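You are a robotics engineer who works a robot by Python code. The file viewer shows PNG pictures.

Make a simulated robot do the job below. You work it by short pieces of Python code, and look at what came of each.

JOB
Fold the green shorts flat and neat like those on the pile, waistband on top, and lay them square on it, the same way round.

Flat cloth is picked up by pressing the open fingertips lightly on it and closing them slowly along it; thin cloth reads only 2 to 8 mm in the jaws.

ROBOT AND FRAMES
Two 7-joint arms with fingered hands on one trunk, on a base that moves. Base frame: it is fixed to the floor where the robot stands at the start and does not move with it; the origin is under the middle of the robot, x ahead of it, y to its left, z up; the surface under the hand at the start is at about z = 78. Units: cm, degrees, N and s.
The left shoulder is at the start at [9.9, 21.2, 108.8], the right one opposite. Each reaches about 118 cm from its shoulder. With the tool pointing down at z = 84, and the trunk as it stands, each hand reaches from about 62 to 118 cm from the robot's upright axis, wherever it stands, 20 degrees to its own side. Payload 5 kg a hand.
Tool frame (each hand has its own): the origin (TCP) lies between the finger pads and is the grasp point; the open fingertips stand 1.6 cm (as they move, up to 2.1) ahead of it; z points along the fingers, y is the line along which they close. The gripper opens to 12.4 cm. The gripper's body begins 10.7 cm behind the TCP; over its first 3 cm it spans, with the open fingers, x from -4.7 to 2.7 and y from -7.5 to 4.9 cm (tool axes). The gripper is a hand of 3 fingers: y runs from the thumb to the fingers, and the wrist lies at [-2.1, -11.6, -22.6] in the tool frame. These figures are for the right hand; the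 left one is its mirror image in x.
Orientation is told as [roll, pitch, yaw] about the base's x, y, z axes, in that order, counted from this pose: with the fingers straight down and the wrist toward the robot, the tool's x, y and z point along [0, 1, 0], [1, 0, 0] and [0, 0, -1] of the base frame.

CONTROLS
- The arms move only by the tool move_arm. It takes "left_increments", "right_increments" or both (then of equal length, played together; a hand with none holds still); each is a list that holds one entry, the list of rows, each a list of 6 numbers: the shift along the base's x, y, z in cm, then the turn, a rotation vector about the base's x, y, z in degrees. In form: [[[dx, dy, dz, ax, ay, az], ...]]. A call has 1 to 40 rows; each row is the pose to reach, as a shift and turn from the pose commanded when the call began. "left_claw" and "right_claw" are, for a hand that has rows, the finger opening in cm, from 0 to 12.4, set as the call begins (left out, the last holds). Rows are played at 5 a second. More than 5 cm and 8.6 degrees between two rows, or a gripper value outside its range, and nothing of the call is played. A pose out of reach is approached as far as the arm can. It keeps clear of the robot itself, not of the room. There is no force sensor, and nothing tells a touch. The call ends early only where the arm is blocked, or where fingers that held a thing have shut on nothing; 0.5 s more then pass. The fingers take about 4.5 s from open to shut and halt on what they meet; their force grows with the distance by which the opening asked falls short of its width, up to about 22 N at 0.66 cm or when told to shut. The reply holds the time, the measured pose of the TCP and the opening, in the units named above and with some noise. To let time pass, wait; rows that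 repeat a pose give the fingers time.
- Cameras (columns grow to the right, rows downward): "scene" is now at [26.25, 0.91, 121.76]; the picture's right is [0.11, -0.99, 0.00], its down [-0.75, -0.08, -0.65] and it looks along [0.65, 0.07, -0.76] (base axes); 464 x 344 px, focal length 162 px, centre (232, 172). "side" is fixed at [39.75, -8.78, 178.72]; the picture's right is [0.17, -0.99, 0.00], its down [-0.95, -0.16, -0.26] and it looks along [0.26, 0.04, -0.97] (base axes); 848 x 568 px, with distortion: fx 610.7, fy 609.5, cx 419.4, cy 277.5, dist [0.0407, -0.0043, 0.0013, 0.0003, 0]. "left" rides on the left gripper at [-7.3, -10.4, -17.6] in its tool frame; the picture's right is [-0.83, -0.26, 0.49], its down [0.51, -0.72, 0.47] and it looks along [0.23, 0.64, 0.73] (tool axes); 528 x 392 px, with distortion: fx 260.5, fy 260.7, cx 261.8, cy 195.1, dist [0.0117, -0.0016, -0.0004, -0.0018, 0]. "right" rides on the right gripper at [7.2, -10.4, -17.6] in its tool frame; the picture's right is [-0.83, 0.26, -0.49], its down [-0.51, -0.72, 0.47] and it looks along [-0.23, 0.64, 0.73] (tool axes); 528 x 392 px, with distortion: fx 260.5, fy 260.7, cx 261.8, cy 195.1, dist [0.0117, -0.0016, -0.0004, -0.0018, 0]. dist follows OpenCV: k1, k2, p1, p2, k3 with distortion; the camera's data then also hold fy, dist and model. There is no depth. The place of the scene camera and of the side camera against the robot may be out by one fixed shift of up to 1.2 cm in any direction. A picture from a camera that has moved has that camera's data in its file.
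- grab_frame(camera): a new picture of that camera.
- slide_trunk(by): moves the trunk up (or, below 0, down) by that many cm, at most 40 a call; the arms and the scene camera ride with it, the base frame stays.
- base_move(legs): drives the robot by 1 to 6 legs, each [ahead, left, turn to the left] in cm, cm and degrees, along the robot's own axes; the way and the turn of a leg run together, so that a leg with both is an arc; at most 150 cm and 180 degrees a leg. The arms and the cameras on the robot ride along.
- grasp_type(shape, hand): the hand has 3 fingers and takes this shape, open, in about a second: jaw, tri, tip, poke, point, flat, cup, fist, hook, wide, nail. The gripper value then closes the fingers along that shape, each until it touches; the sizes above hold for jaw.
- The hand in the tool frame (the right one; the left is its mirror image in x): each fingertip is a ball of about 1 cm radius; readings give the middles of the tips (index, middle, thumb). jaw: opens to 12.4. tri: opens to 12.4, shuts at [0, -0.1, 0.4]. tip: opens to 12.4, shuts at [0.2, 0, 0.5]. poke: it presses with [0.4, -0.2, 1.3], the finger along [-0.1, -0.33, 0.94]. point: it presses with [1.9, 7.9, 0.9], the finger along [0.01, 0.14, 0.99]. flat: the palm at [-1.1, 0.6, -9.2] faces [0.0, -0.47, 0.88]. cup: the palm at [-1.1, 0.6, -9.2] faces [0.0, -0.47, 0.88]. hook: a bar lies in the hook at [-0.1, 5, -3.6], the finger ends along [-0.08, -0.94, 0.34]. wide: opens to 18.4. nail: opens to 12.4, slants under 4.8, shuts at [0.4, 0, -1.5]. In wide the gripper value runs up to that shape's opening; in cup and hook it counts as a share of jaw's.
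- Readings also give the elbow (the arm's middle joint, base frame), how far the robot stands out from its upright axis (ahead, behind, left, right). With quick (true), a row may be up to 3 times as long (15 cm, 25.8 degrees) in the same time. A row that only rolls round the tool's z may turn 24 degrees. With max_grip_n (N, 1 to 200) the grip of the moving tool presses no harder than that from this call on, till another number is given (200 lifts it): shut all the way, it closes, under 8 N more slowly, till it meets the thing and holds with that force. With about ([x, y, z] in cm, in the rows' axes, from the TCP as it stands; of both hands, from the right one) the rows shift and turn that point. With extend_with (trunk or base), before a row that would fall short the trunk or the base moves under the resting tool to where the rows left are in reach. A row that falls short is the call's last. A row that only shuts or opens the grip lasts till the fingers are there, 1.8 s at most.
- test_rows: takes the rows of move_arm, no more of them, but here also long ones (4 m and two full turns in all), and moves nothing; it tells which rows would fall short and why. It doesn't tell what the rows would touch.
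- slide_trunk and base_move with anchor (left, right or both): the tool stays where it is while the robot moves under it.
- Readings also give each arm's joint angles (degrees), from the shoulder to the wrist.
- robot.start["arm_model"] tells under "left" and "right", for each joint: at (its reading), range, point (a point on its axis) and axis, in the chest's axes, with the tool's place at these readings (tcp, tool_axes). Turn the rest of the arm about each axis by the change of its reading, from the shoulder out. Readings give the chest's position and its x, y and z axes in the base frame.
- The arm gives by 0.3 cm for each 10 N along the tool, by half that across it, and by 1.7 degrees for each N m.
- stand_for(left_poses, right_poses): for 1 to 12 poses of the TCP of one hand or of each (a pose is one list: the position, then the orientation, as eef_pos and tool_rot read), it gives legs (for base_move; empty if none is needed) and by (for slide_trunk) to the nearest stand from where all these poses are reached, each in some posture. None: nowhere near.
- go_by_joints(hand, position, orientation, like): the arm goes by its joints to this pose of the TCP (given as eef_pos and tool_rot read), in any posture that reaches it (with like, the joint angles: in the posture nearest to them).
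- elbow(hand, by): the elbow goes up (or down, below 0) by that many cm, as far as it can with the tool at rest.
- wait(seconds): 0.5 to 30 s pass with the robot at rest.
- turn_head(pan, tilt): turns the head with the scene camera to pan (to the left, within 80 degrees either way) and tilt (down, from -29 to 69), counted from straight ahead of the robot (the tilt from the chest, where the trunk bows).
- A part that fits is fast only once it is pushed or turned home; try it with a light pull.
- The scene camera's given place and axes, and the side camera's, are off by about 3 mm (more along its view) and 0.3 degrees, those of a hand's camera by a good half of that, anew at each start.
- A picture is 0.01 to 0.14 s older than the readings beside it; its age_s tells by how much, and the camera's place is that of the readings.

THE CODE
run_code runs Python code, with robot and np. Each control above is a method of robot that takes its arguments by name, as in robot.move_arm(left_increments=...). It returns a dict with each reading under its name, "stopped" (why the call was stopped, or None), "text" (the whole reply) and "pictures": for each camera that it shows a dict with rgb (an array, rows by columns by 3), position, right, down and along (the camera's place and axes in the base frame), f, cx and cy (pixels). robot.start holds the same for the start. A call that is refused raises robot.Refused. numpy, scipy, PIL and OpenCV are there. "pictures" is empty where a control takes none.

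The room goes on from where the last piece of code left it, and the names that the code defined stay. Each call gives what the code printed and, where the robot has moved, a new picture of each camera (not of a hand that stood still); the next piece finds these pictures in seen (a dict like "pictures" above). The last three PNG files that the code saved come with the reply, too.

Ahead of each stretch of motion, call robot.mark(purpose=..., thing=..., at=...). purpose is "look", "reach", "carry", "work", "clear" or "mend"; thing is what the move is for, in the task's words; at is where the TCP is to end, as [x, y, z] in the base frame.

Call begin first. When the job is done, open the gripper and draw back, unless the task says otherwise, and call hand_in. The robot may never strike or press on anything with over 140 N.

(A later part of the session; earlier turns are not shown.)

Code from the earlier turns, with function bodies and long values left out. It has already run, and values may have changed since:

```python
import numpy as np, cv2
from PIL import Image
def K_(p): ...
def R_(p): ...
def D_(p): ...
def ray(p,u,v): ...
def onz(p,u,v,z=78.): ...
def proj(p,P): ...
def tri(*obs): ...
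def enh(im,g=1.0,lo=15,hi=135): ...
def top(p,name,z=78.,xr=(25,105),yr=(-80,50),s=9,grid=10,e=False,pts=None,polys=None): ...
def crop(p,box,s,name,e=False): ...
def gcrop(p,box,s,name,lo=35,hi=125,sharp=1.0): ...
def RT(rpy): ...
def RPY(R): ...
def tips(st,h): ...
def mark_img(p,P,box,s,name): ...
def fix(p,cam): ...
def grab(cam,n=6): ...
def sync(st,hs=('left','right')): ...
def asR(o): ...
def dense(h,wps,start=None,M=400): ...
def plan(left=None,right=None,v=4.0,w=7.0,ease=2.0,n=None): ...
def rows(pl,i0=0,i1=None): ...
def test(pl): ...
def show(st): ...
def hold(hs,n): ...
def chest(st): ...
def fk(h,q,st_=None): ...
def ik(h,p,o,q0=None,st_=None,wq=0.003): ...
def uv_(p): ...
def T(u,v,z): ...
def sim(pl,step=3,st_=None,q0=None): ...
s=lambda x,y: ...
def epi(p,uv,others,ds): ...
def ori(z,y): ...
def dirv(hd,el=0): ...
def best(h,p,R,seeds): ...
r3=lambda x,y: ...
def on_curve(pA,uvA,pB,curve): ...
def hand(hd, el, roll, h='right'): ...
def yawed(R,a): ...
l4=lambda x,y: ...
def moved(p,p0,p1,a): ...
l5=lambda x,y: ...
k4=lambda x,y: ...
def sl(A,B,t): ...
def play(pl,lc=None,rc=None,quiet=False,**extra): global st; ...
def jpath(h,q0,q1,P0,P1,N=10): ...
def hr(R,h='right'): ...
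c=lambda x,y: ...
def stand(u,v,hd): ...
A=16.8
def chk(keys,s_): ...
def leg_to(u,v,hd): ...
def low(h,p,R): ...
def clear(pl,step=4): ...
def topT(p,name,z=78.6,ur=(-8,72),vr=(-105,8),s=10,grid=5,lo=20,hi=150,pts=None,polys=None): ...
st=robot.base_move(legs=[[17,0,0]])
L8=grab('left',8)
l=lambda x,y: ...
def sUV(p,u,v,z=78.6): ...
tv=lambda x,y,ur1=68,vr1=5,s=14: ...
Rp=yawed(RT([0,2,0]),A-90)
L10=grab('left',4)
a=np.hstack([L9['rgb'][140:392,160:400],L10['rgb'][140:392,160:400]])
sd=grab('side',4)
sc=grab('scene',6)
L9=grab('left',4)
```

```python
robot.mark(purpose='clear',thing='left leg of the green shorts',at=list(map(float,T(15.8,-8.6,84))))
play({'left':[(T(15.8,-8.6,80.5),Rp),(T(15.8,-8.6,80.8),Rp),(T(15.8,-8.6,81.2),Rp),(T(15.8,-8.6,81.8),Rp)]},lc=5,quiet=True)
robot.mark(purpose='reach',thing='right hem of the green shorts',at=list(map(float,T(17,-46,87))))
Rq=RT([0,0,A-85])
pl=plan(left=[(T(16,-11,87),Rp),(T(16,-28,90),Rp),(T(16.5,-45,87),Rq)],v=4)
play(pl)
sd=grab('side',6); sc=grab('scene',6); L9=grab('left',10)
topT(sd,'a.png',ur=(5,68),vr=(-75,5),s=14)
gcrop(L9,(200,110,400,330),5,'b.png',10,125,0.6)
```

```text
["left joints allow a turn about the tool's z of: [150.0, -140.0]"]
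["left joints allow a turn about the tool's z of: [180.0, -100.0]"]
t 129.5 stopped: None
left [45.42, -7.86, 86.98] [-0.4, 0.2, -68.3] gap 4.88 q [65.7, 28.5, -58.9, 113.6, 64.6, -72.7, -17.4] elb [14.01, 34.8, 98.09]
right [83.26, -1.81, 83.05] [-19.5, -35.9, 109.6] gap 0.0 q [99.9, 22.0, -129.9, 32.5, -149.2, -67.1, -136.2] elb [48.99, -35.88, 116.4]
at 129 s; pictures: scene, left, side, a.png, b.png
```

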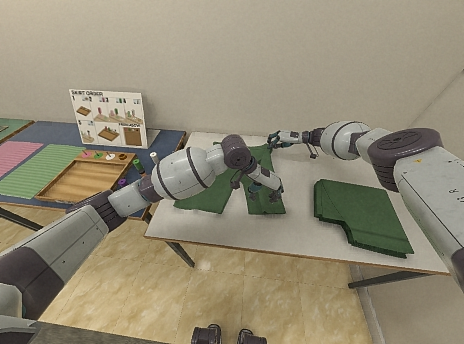

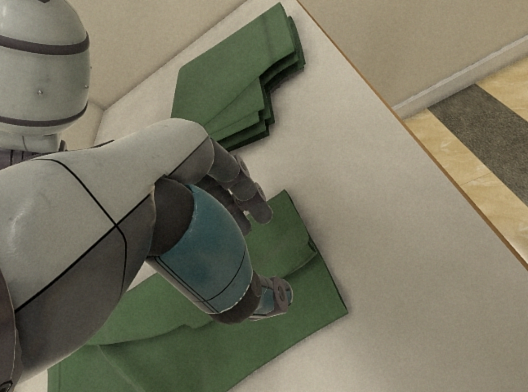

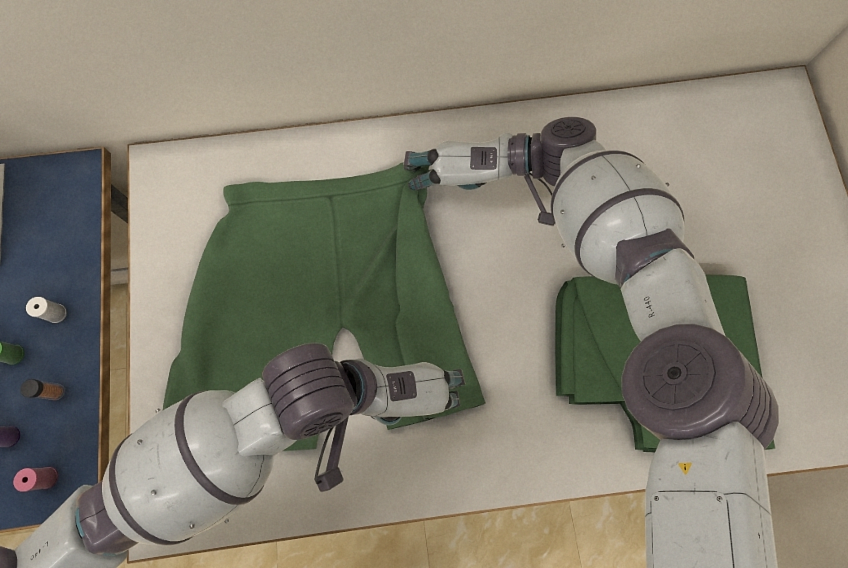

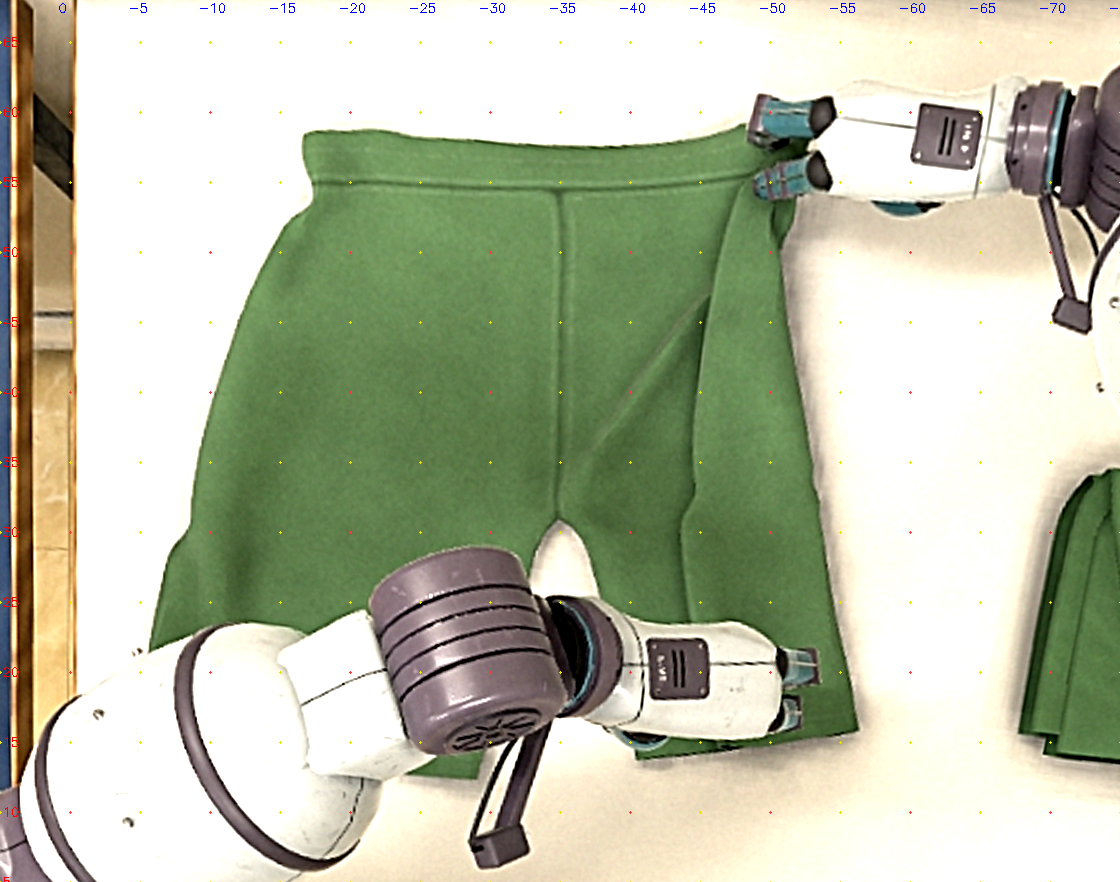

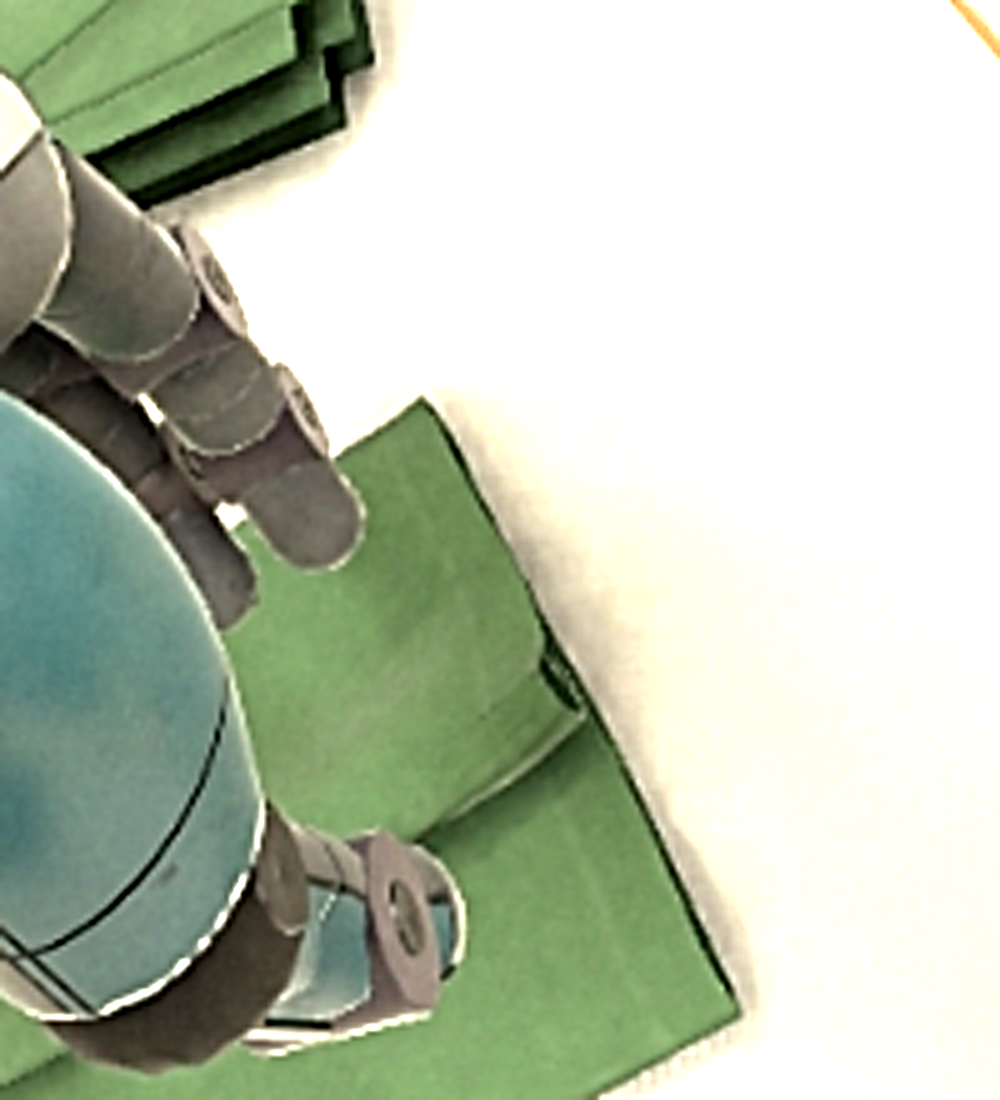

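```python
L9=grab('left',24); sc=grab('scene',24); R9=grab('right',12)
gcrop(L9,(270,180,350,290),11,'a.png',5,110,0.8)
gcrop(sc,(240,190,295,222),18,'b.png',5,120,0.6)
gcrop(R9,(0,30,270,300),4,'c.png',10,120,0.6)
```

```text
at 129 s; pictures: a.png, b.png, c.png
```

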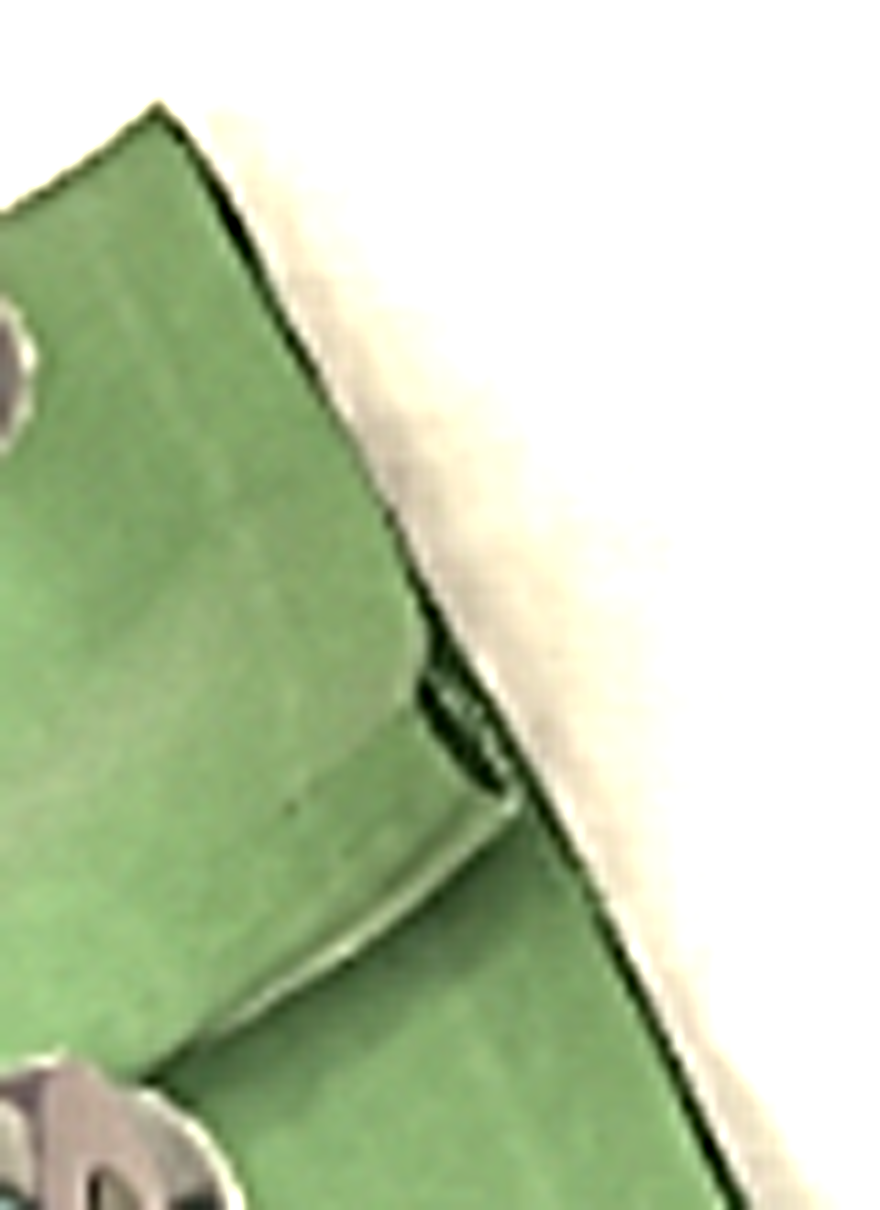

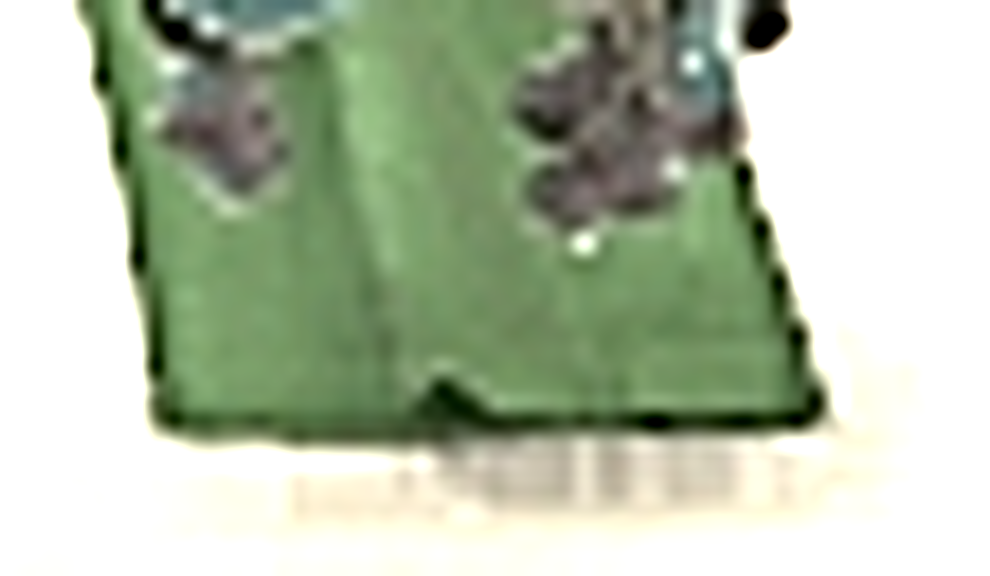

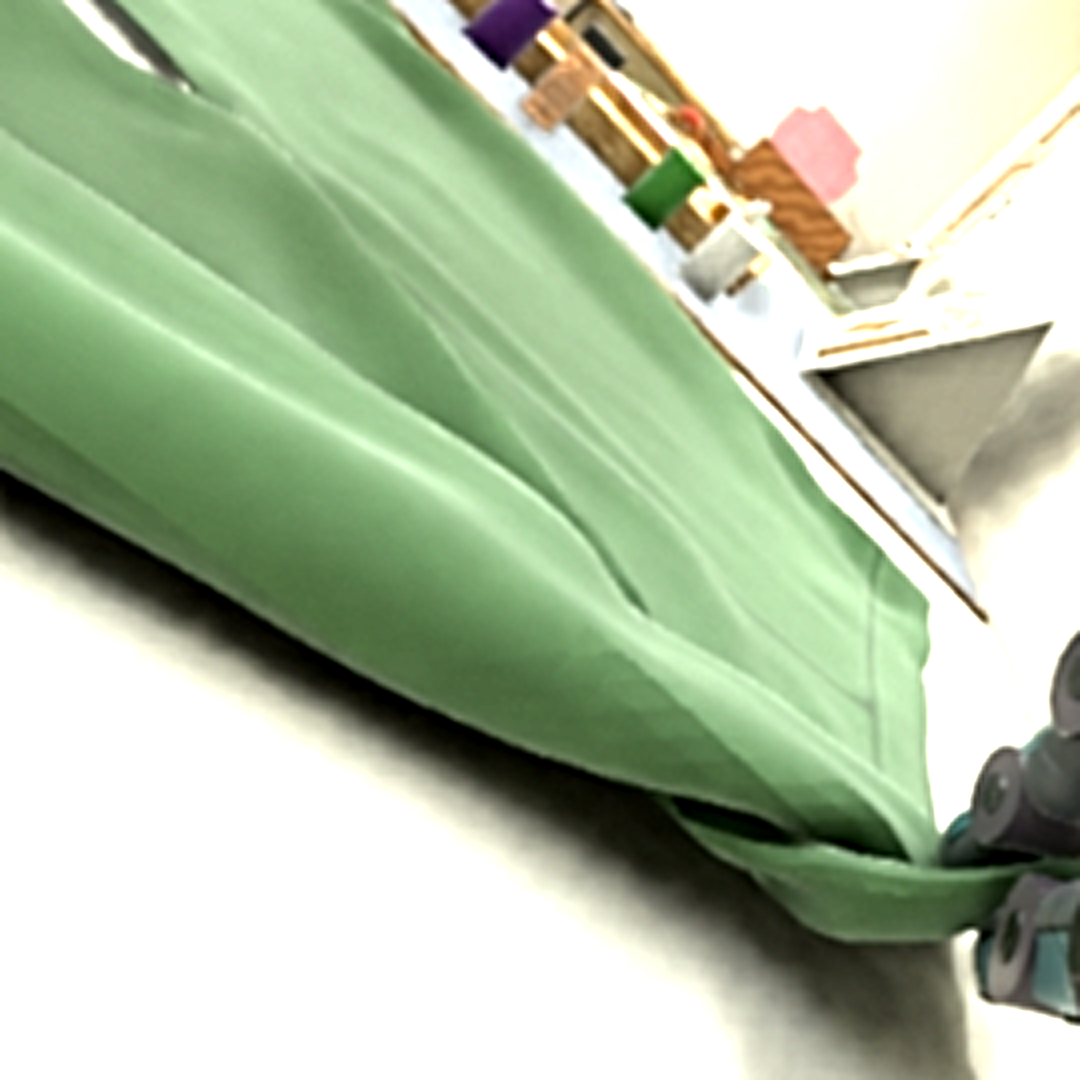

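```python
ims=[]
for p in (L9,sc,grab('side',1) if False else sd):
    topT(p,'t.png',z=78.2,ur=(10,22),vr=(-60,-37),s=34,grid=1,lo=5,hi=125); ims.append(np.array(Image.open('t.png')))
Image.fromarray(np.vstack(ims)).save('a.png')
for p in (L9,sc,sd): print(uv_(p['position']).round(1),p['position'][2].round(1))
import os; os.remove('t.png')
topT(L8,'b.png',z=78.2,ur=(10,35),vr=(-62,-37),s=34,grid=1,lo=5,hi=125); print(uv_(L8['position']),L8['position'][2])
```

```text
[  8.6 -35.1] 104.8
[-17.9 -36.4] 142.5
[ 11.  -45.2] 178.0
[ 9.83352292 -1.3707031 ] 105.65
at 129 s; pictures: a.png, b.png
```

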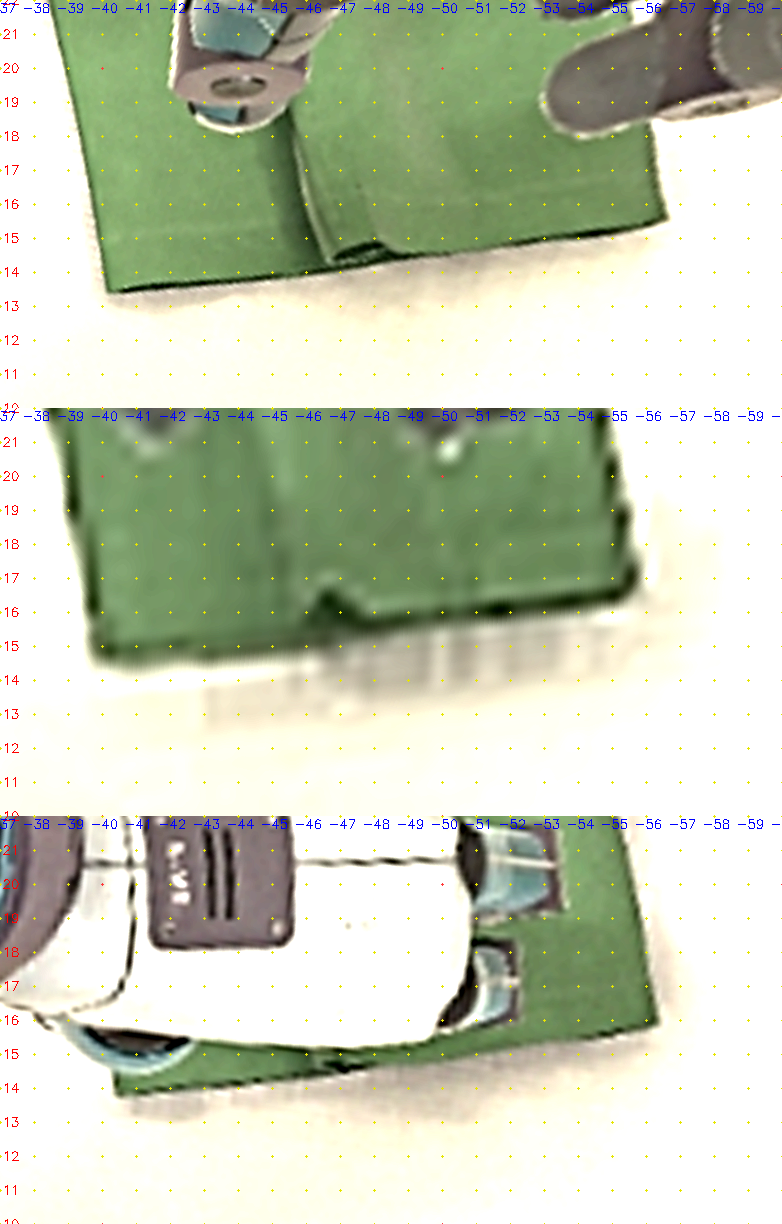

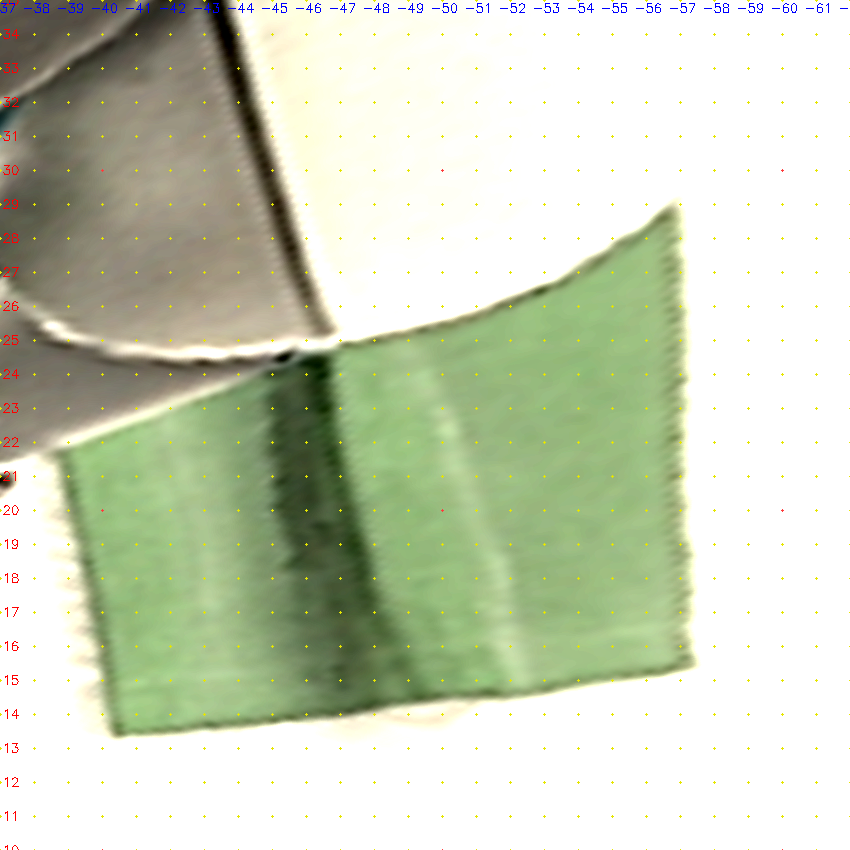

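```python
qR=st['right_joint angles']
for P in (T(54.5,-35,93),T(55,-20.5,82.5)):
    for o in [(78,-50,-25),(70,-55,-10),(65,-60,0),(60,-70,0),(50,-60,0),(40,-65,0),(45,-75,0),(85,-60,-10)]:
        print(uv_(P).round(),o,best('right',P,hand(*o),[qR]))
for P in (T(18.3,-55.9,79.6),T(16.5,-35,101),T(15.5,-7.5,81)):
    print(best('left',P,RT([0,0,A-85]),[st['left_joint angles']]))
```

```text
[ 54. -35.] (78, -50, -25) q[112, 20, -129, 53, -147, -49, -135] elb[51, -34, 126] wr[81, -10, 104]
[ 54. -35.] (70, -55, -10) q[113, 26, -124, 68, -138, -23, -133] elb[50, -39, 127] wr[75, -9, 105]
[ 54. -35.] (65, -60, 0) q[110, 30, -115, 75, -132, -4, -134] elb[50, -41, 126] wr[72, -8, 107]
[ 54. -35.] (60, -70, 0) q[121, 23, -129, 76, -124, 2, -126] elb[50, -36, 133] wr[71, -5, 110]
[ 54. -35.] (50, -60, 0) q[92, 32, -85, 83, -153, 23, -129] elb[47, -44, 114] wr[67, -5, 107]
[ 54. -35.] (40, -65, 0) q[98, 30, -93, 85, -158, 35, -112] elb[49, -42, 118] wr[65, -2, 109]
[ 54. -35.] (45, -75, 0) q[114, 26, -114, 79, -132, 26, -120] elb[50, -38, 128] wr[68, -1, 112]
[ 54. -35.] (85, -60, -10) q[116, 18, -135, 54, -149, -44, -118] elb[51, -32, 129] wr[81, -8, 107]
[ 55. -21.] (78, -50, -25) q[98, 2, -128, 30, -146, -50, -134] elb[46, -19, 115] wr[77, 4, 94]
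[ 55. -21.] (70, -55, -10) q[101, 10, -119, 51, -135, -21, -138] elb[48, -26, 117] wr[72, 5, 95]
[ 55. -21.] (65, -60, 0) q[95, 14, -102, 59, -137, 0, -140] elb[48, -29, 114] wr[68, 6, 96]
[ 55. -21.] (60, -70, 0) q[104, 10, -116, 59, -130, 8, -129] elb[49, -25, 120] wr[68, 10, 100]
[ 55. -21.] (50, -60, 0) q[77, 13, -70, 66, -164, 23, -138] elb[42, -30, 102] wr[63, 9, 96]
[ 55. -21.] (40, -65, 0) no(0.3,2.2)
[ 55. -21.] (45, -75, 0) q[103, 9, -111, 62, -141, 27, -114] elb[49, -24, 119] wr[65, 13, 101]
[ 55. -21.] (85, -60, -10) q[102, 1, -134, 31, -149, -44, -116] elb[47, -18, 117] wr[77, 6, 97]
q[66, 17, -67, 100, 58, -66, -18] elb[19, 27, 96] wr[48, -6, 102]
q[77, 41, -55, 122, 82, -76, -15] elb[12, 44, 108] wr[40, 13, 124]
q[46, 65, -41, 111, 94, -62, -59] elb[-11, 50, 109] wr[31, 39, 104]
at 129 s; pictures: none, as the robot has not moved
```

```python
Rq=yawed(RT([0,-1,0]),A-85)
robot.mark(purpose='reach',thing='right hem of the green shorts',at=list(map(float,T(18.3,-55.8,79.5))))
play(plan(left=[(T(18,-53.5,85),Rq),(T(18.3,-55.8,82),Rq),(T(18.3,-55.8,79.5),Rq)],v=2.6),lc=4.6)
print(st['left_fingertips'],tips(st,'left').round(2))
L9=grab('left',4)
play(hold(['left'],2),lc=0)
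print(st['left_fingertips'],tips(st,'left').round(2))
L10=grab('left',4)
a=np.hstack([L9['rgb'][140:392,160:400],L10['rgb'][140:392,160:400]]); gcrop({'rgb':a},(0,0,480,252),3,'a.png',10,135,0.5)
```

```text
["left joints allow a turn about the tool's z of: [170.0, -140.0]"]
t 131.5 stopped: None
left [50.25, -17.76, 79.91] [-0.1, -0.6, -68.3] gap 4.68 q [64.5, 16.4, -64.1, 99.9, 57.2, -67.2, -19.1] elb [18.1, 25.91, 94.91]
right [83.17, -1.82, 83.09] [-19.5, -35.9, 109.6] gap 0.0 q [99.8, 22.0, -129.9, 32.4, -149.2, -67.1, -136.1] elb [48.9, -35.81, 116.3]
[[-0.88, 3.2, 0.57], [1.5, 3.41, 0.49], [-0.01, -3.29, 0.3]] [[ 50.62 -21.06  79.38]
 [ 52.91 -20.38  79.45]
 [ 49.02 -14.71  79.58]]
["left joints allow a turn about the tool's z of: [170.0, -140.0]"]
t 134.8 stopped: None
left [50.28, -17.73, 79.75] [0.0, -0.9, -68.3] gap 0.0 q [64.3, 16.5, -64.1, 100.0, 57.2, -66.8, -19.3] elb [17.98, 26.01, 94.81]
right [83.2, -1.81, 83.12] [-19.5, -35.9, 109.6] gap 0.0 q [99.9, 22.0, -129.9, 32.5, -149.2, -67.1, -136.2] elb [48.9, -35.89, 116.39]
[[-0.67, -0.32, 0.22], [1.47, -0.1, 0.4], [-0.03, -1.62, 0.2]] [[ 49.54 -17.68  79.53]
 [ 51.61 -17.1   79.35]
 [ 49.65 -16.24  79.52]]
at 135 s; pictures: scene, left, side, a.png
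```

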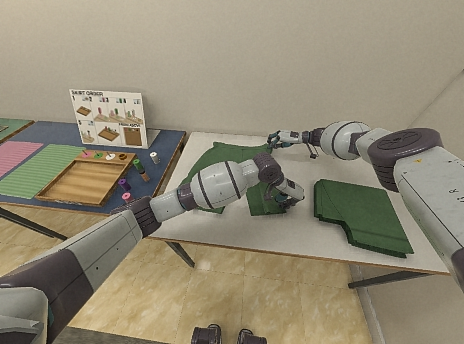

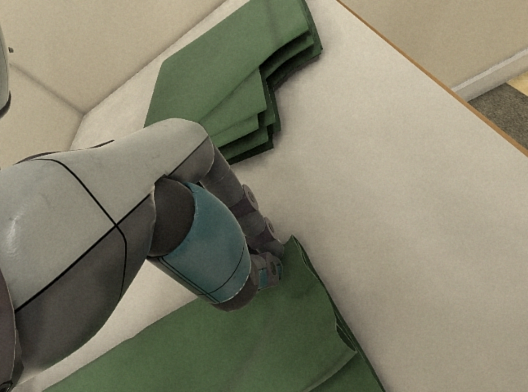

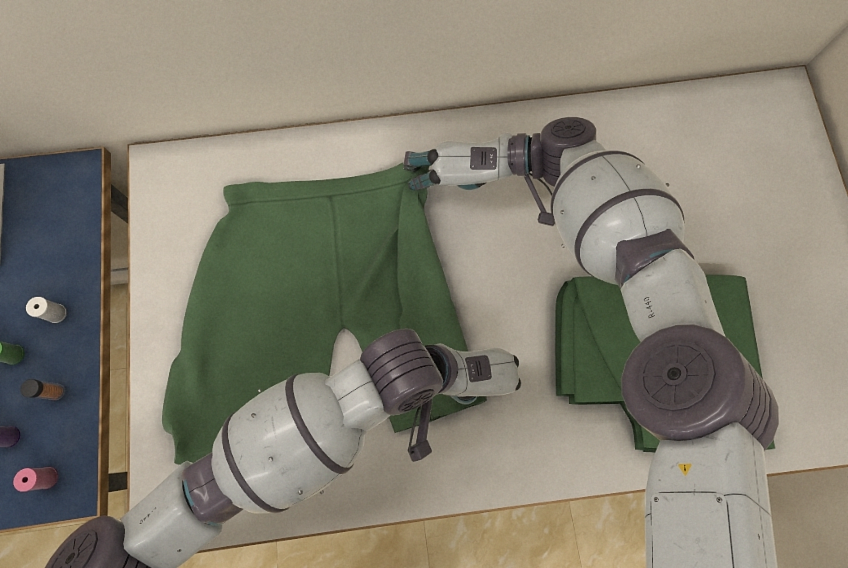

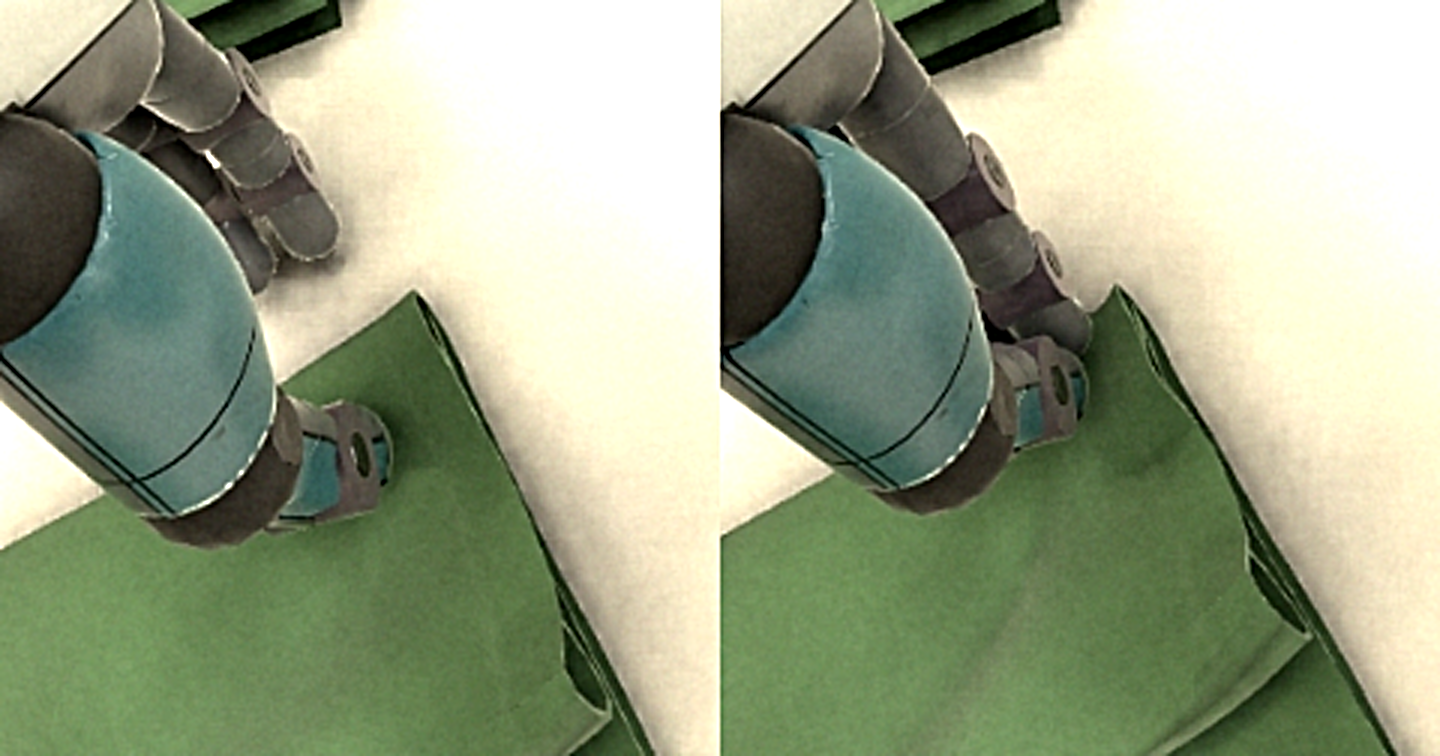

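```python
L10=grab('left',24)
gcrop(L10,(260,225,390,392),7,'a.png',0,100,0.8)
gcrop(L9,(270,225,390,392),7,'b.png',0,100,0.6)
sd=grab('side',6)
topT(sd,'c.png',ur=(5,40),vr=(-25,5),s=25)
```

```text
at 135 s; pictures: a.png, b.png, c.png
```

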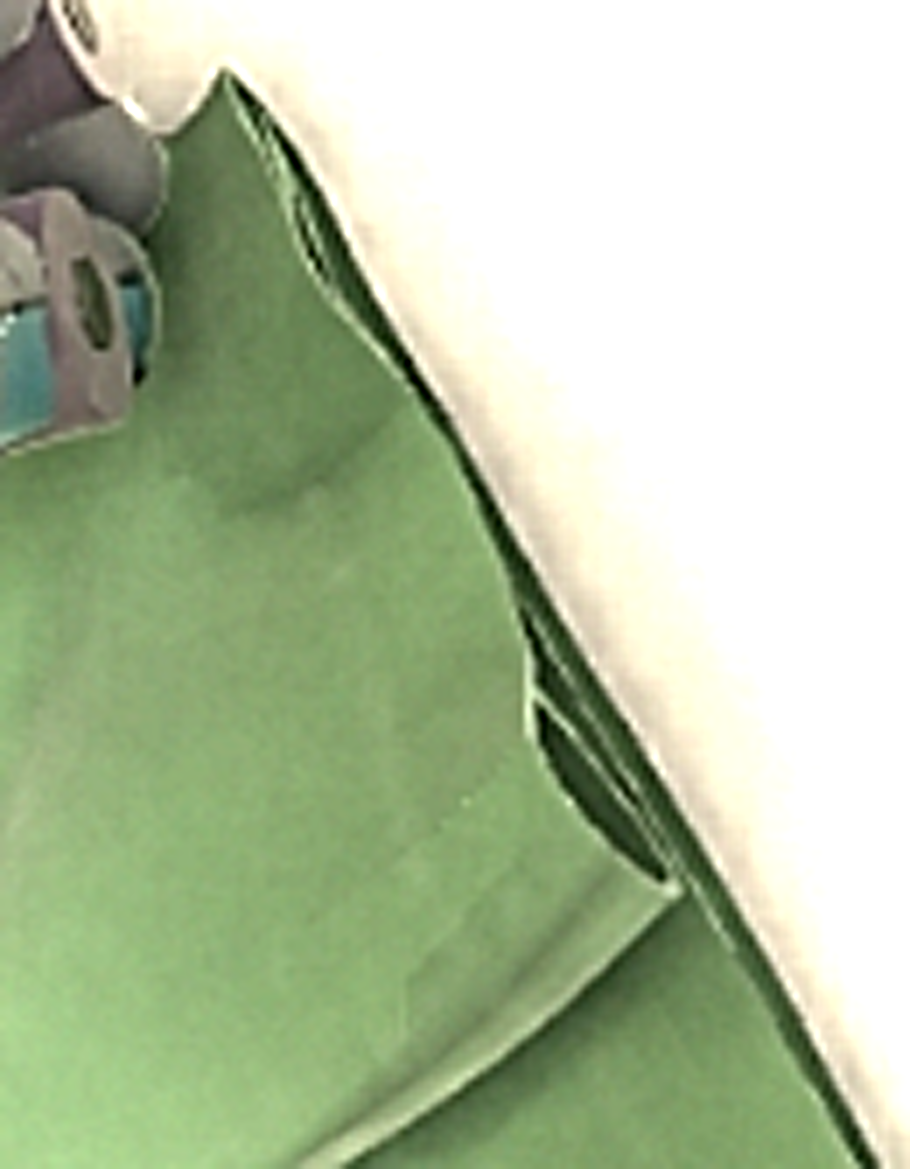

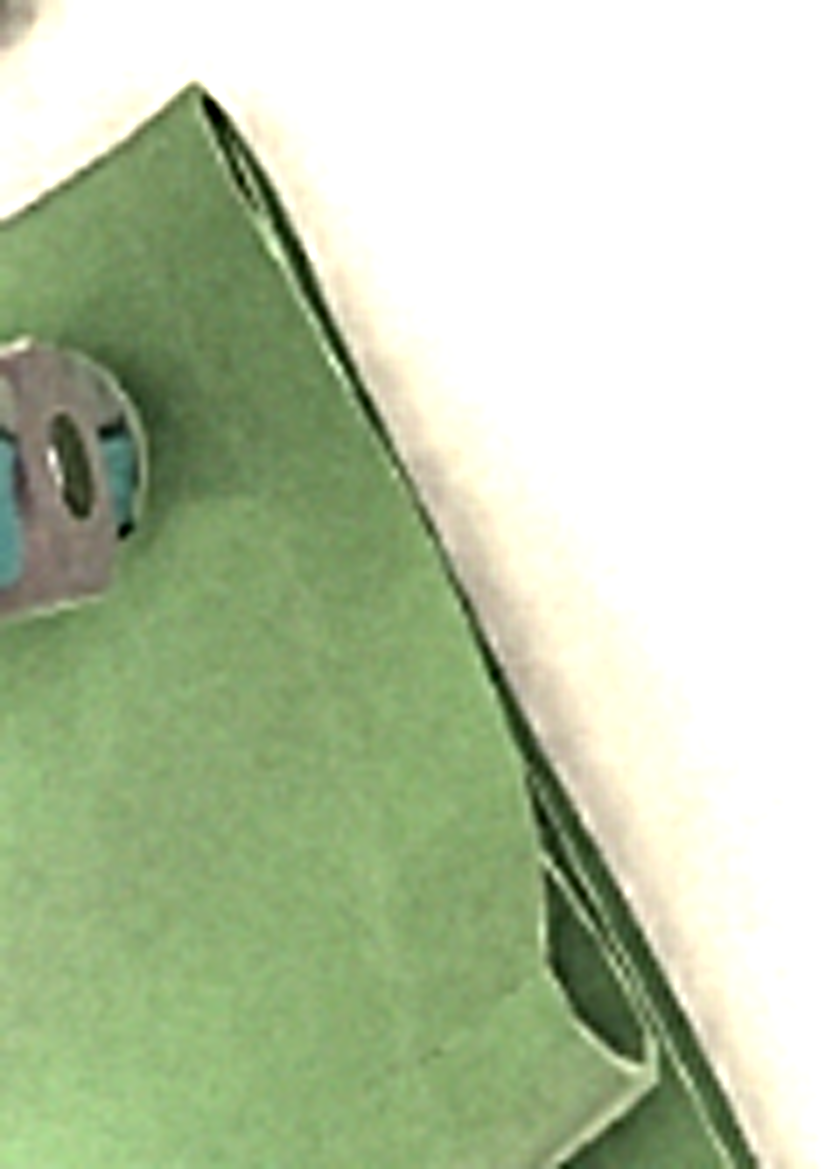

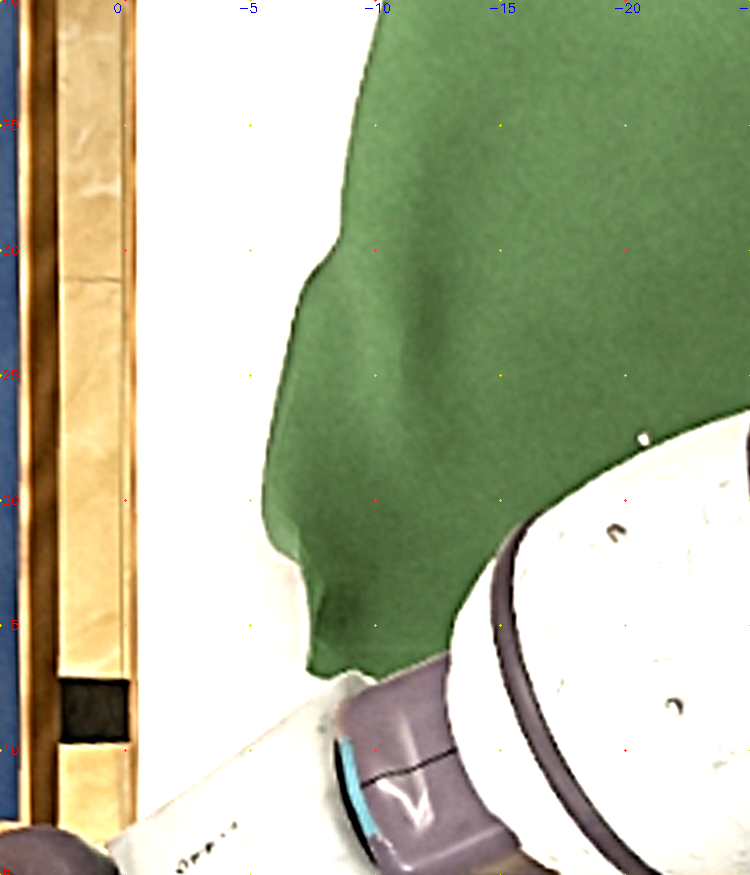

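```python
robot.mark(purpose='mend',thing='right hem of the green shorts',at=list(map(float,T(17,-47,80.3))))
Rq=yawed(RT([0,1,0]),A-85)
pl=plan(left=[(T(18.3,-55.8,81.2),Rq),(T(18,-54,83.5),Rq),(T(17.2,-48.5,83.8),Rq),(T(17,-47.1,82.3),Rq),(T(17,-47.1,80.3),Rq)],v=1.8)
play(pl,lc=4.8)
print(st['left_fingertips'],tips(st,'left').round(2))
L9=grab('left',8)
gcrop(L9,(180,160,380,392),5,'a.png',0,115,0.6)
```

```text
["left joints allow a turn about the tool's z of: [180.0, -150.0]"]
t 137.4 stopped: None
left [46.45, -9.73, 80.3] [-0.1, 0.8, -68.4] gap 4.64 q [62.9, 26.0, -62.2, 107.8, 60.5, -68.3, -20.6] elb [13.59, 32.6, 95.91]
right [83.26, -1.81, 83.1] [-19.5, -35.9, 109.6] gap 0.0 q [99.9, 22.0, -129.9, 32.5, -149.2, -67.1, -136.2] elb [49.0, -35.87, 116.4]
[[-0.84, 3.26, 0.51], [1.52, 3.24, 0.56], [-0.04, -3.46, 0.34]] [[ 46.87 -13.06  79.75]
 [ 49.05 -12.18  79.69]
 [ 45.14  -6.52  80.01]]
at 137 s; pictures: scene, left, side, a.png
```

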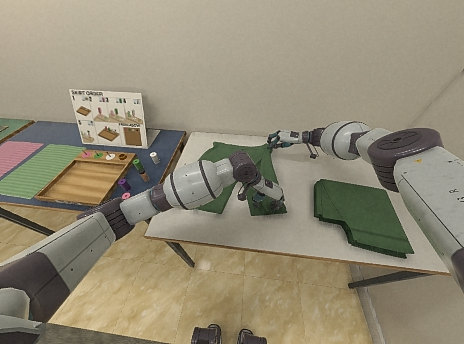

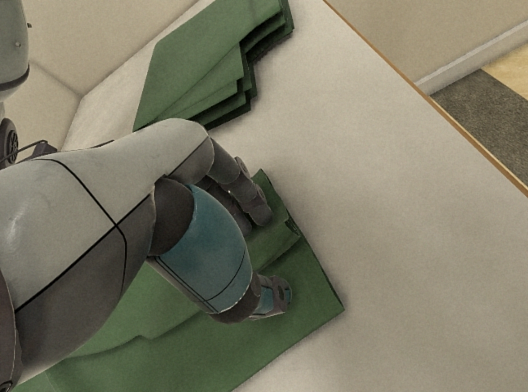

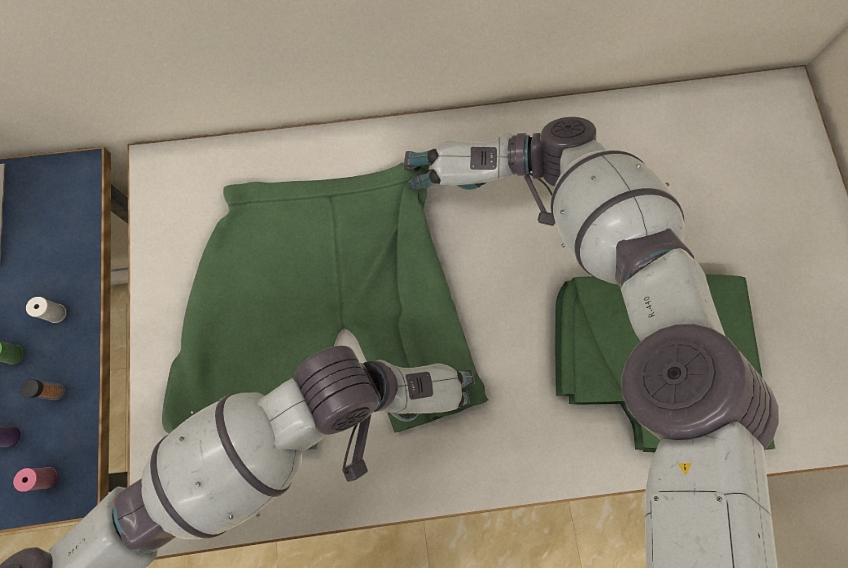

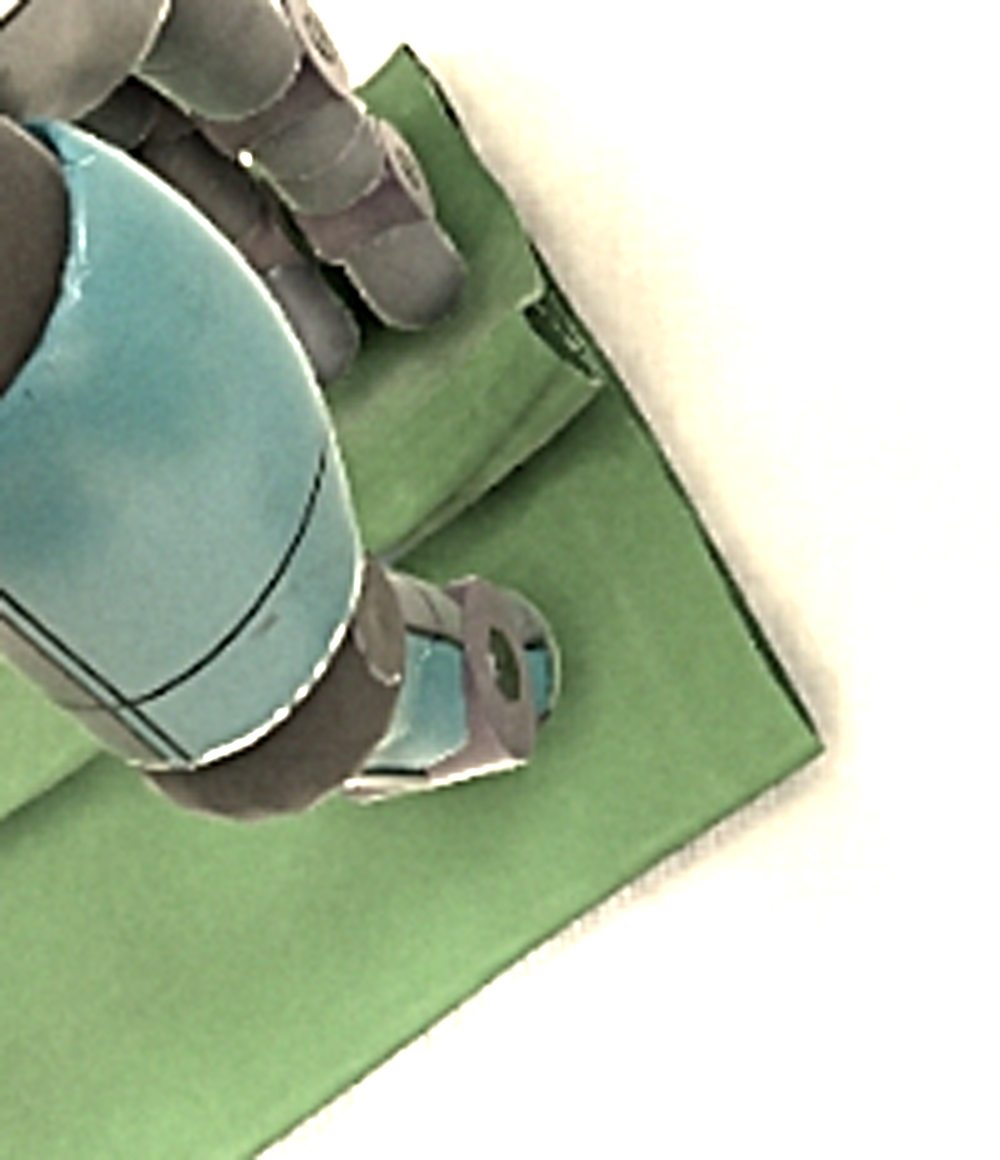

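```python
p1=T(17,-47.3,80.12)
play({'left':[(p1,Rq)]*9},lc=0)
print(st['left_fingertips'],tips(st,'left').round(2))
L10=grab('left',8)
gcrop(L10,(180,160,380,392),5,'a.png',0,115,0.6)
```

```text
["left joints allow a turn about the tool's z of: [180.0, -150.0]"]
t 139.7 stopped: None
left [46.54, -9.91, 80.14] [-0.1, 0.9, -68.3] gap 0.0 q [62.9, 25.7, -62.3, 107.5, 60.3, -68.2, -20.6] elb [13.61, 32.4, 95.79]
right [83.25, -1.82, 83.07] [-19.5, -35.9, 109.6] gap 0.0 q [99.9, 22.0, -129.9, 32.5, -149.2, -67.1, -136.2] elb [48.9, -35.91, 116.4]
[[-0.84, 0.43, 0.53], [1.5, 0.45, 0.51], [-0.05, -1.38, 0.46]] [[ 45.91 -10.61  79.6 ]
 [ 48.1   -9.77  79.62]
 [ 45.98  -8.64  79.7 ]]
at 140 s; pictures: scene, left, side, a.png
```

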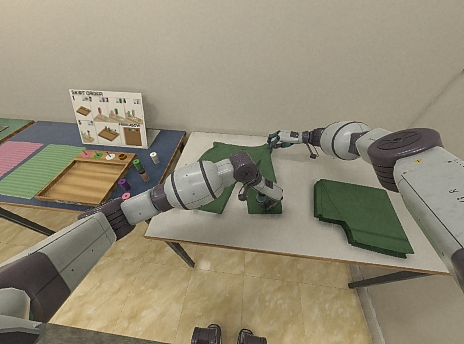

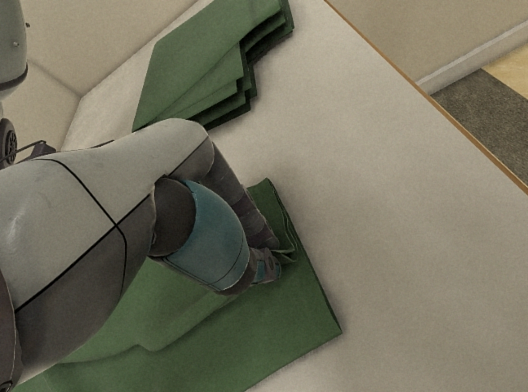

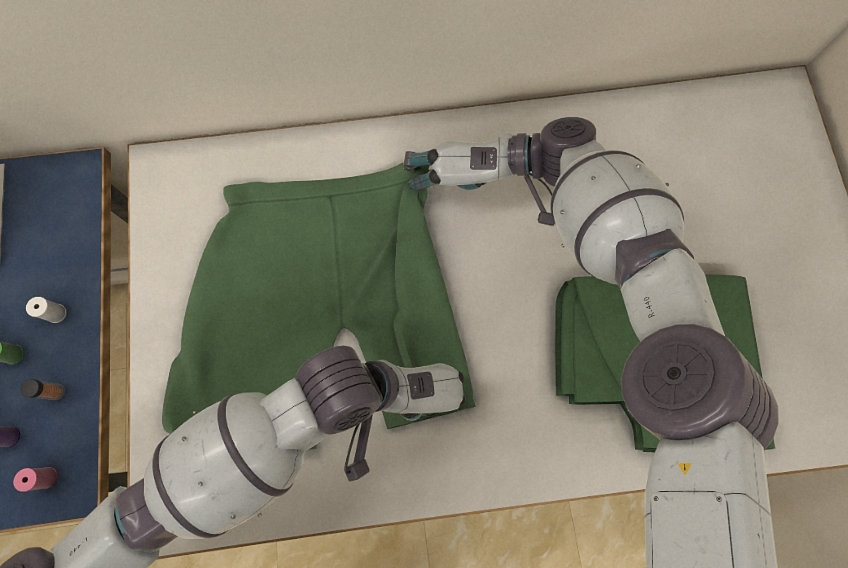

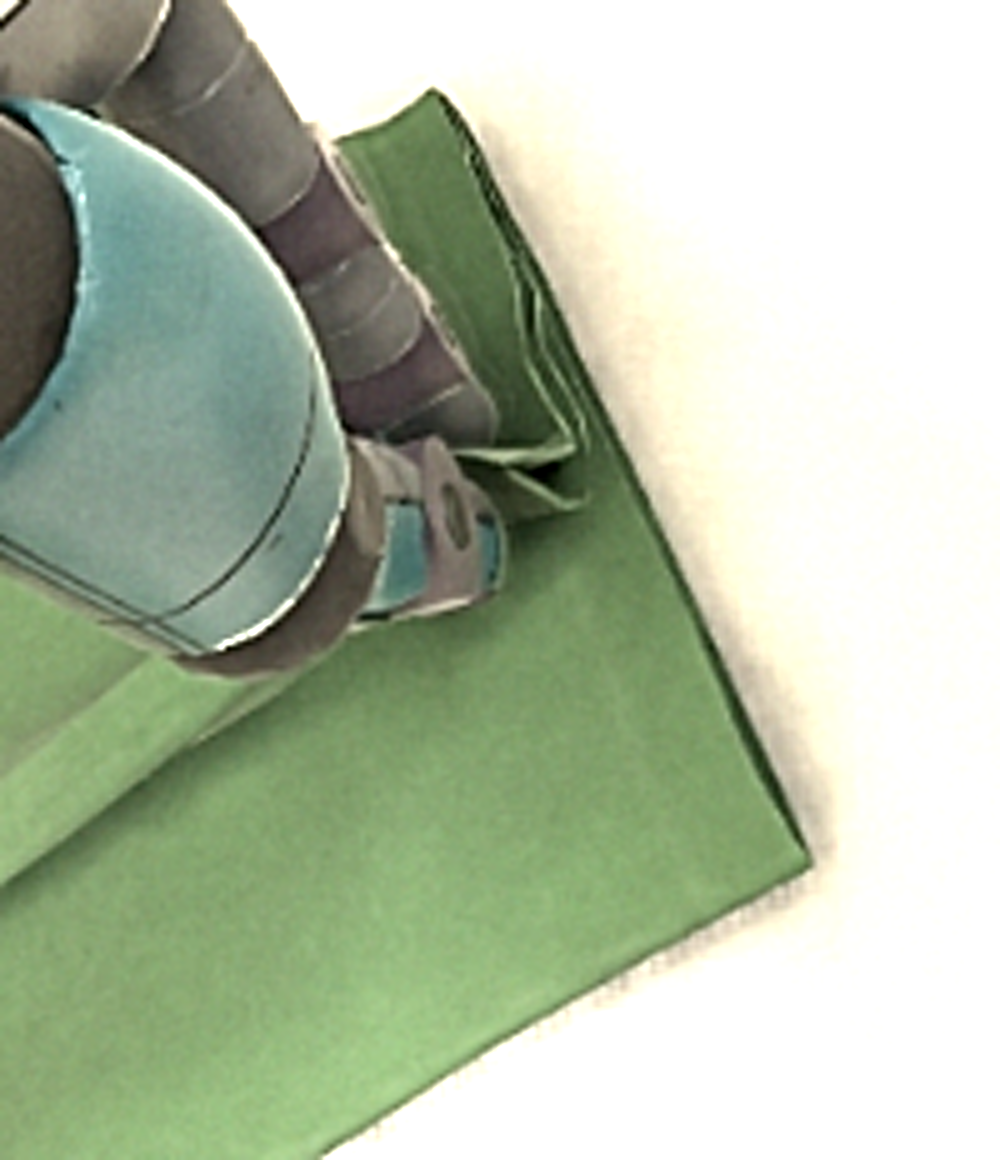

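```python
Rq2=RT([0,0,A-90])
pl=plan(left=[(T(16.8,-47.5,90),Rq),(T(16.5,-39,101.5),Rq),(T(16,-23,98.5),Rq2),(T(15.8,-12.5,87.5),Rq2)],
        right=[(T(54.5,-48,87.5),hand(75,-52,-20)),(T(54.5,-38,93.5),hand(68,-58,-8)),(T(54.7,-28,92),hand(63,-65,0)),(T(55,-22.5,86.5),hand(60,-70,0))],v=3,w=5,ease=2.5)
r=robot.test_rows(**rows(pl)); print(r['text'])
if 'every row' in r['text']:
    robot.mark(purpose='work',thing='green shorts',at=list(map(float,T(15.8,-12.5,87.5))))
    play(pl)
    sd=grab('side',6); sc=grab('scene',8)
    topT(sd,'a.png',ur=(5,68),vr=(-60,5),s=15)
    gcrop(sc,(150,110,330,230),6,'b.png',15,135,0.5)
```

```text
every row is in reach
left fingertips at the last pose, as now bent (base frame): [[35.0, 22.5, 87.0], [36.9, 23.2, 87.1], [35.2, 24.5, 87.0]]
right fingertips at the last pose, as now bent (base frame): [[74.8, 25.7, 86.1], [77.3, 24.2, 86.3], [75.3, 23.8, 85.7]]
["left joints allow a turn about the tool's z of: [150.0, -130.0]", "right joints allow a turn about the tool's z of: [140.0, -60.0]"]
t 144.8 stopped: None
left [35.4, 23.08, 87.48] [-0.1, -0.2, -73.3] gap 0.0 q [51.6, 60.6, -39.1, 115.1, 93.3, -71.3, -53.2] elb [-7.6, 49.61, 107.79]
right [75.64, 24.86, 86.53] [0.3, -20.0, 59.9] gap 0.0 q [109.2, 12.6, -118.9, 64.7, -130.2, 7.8, -125.5] elb [49.9, -27.21, 124.1]
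at 145 s; pictures: scene, right, left, side, a.png, b.png
```

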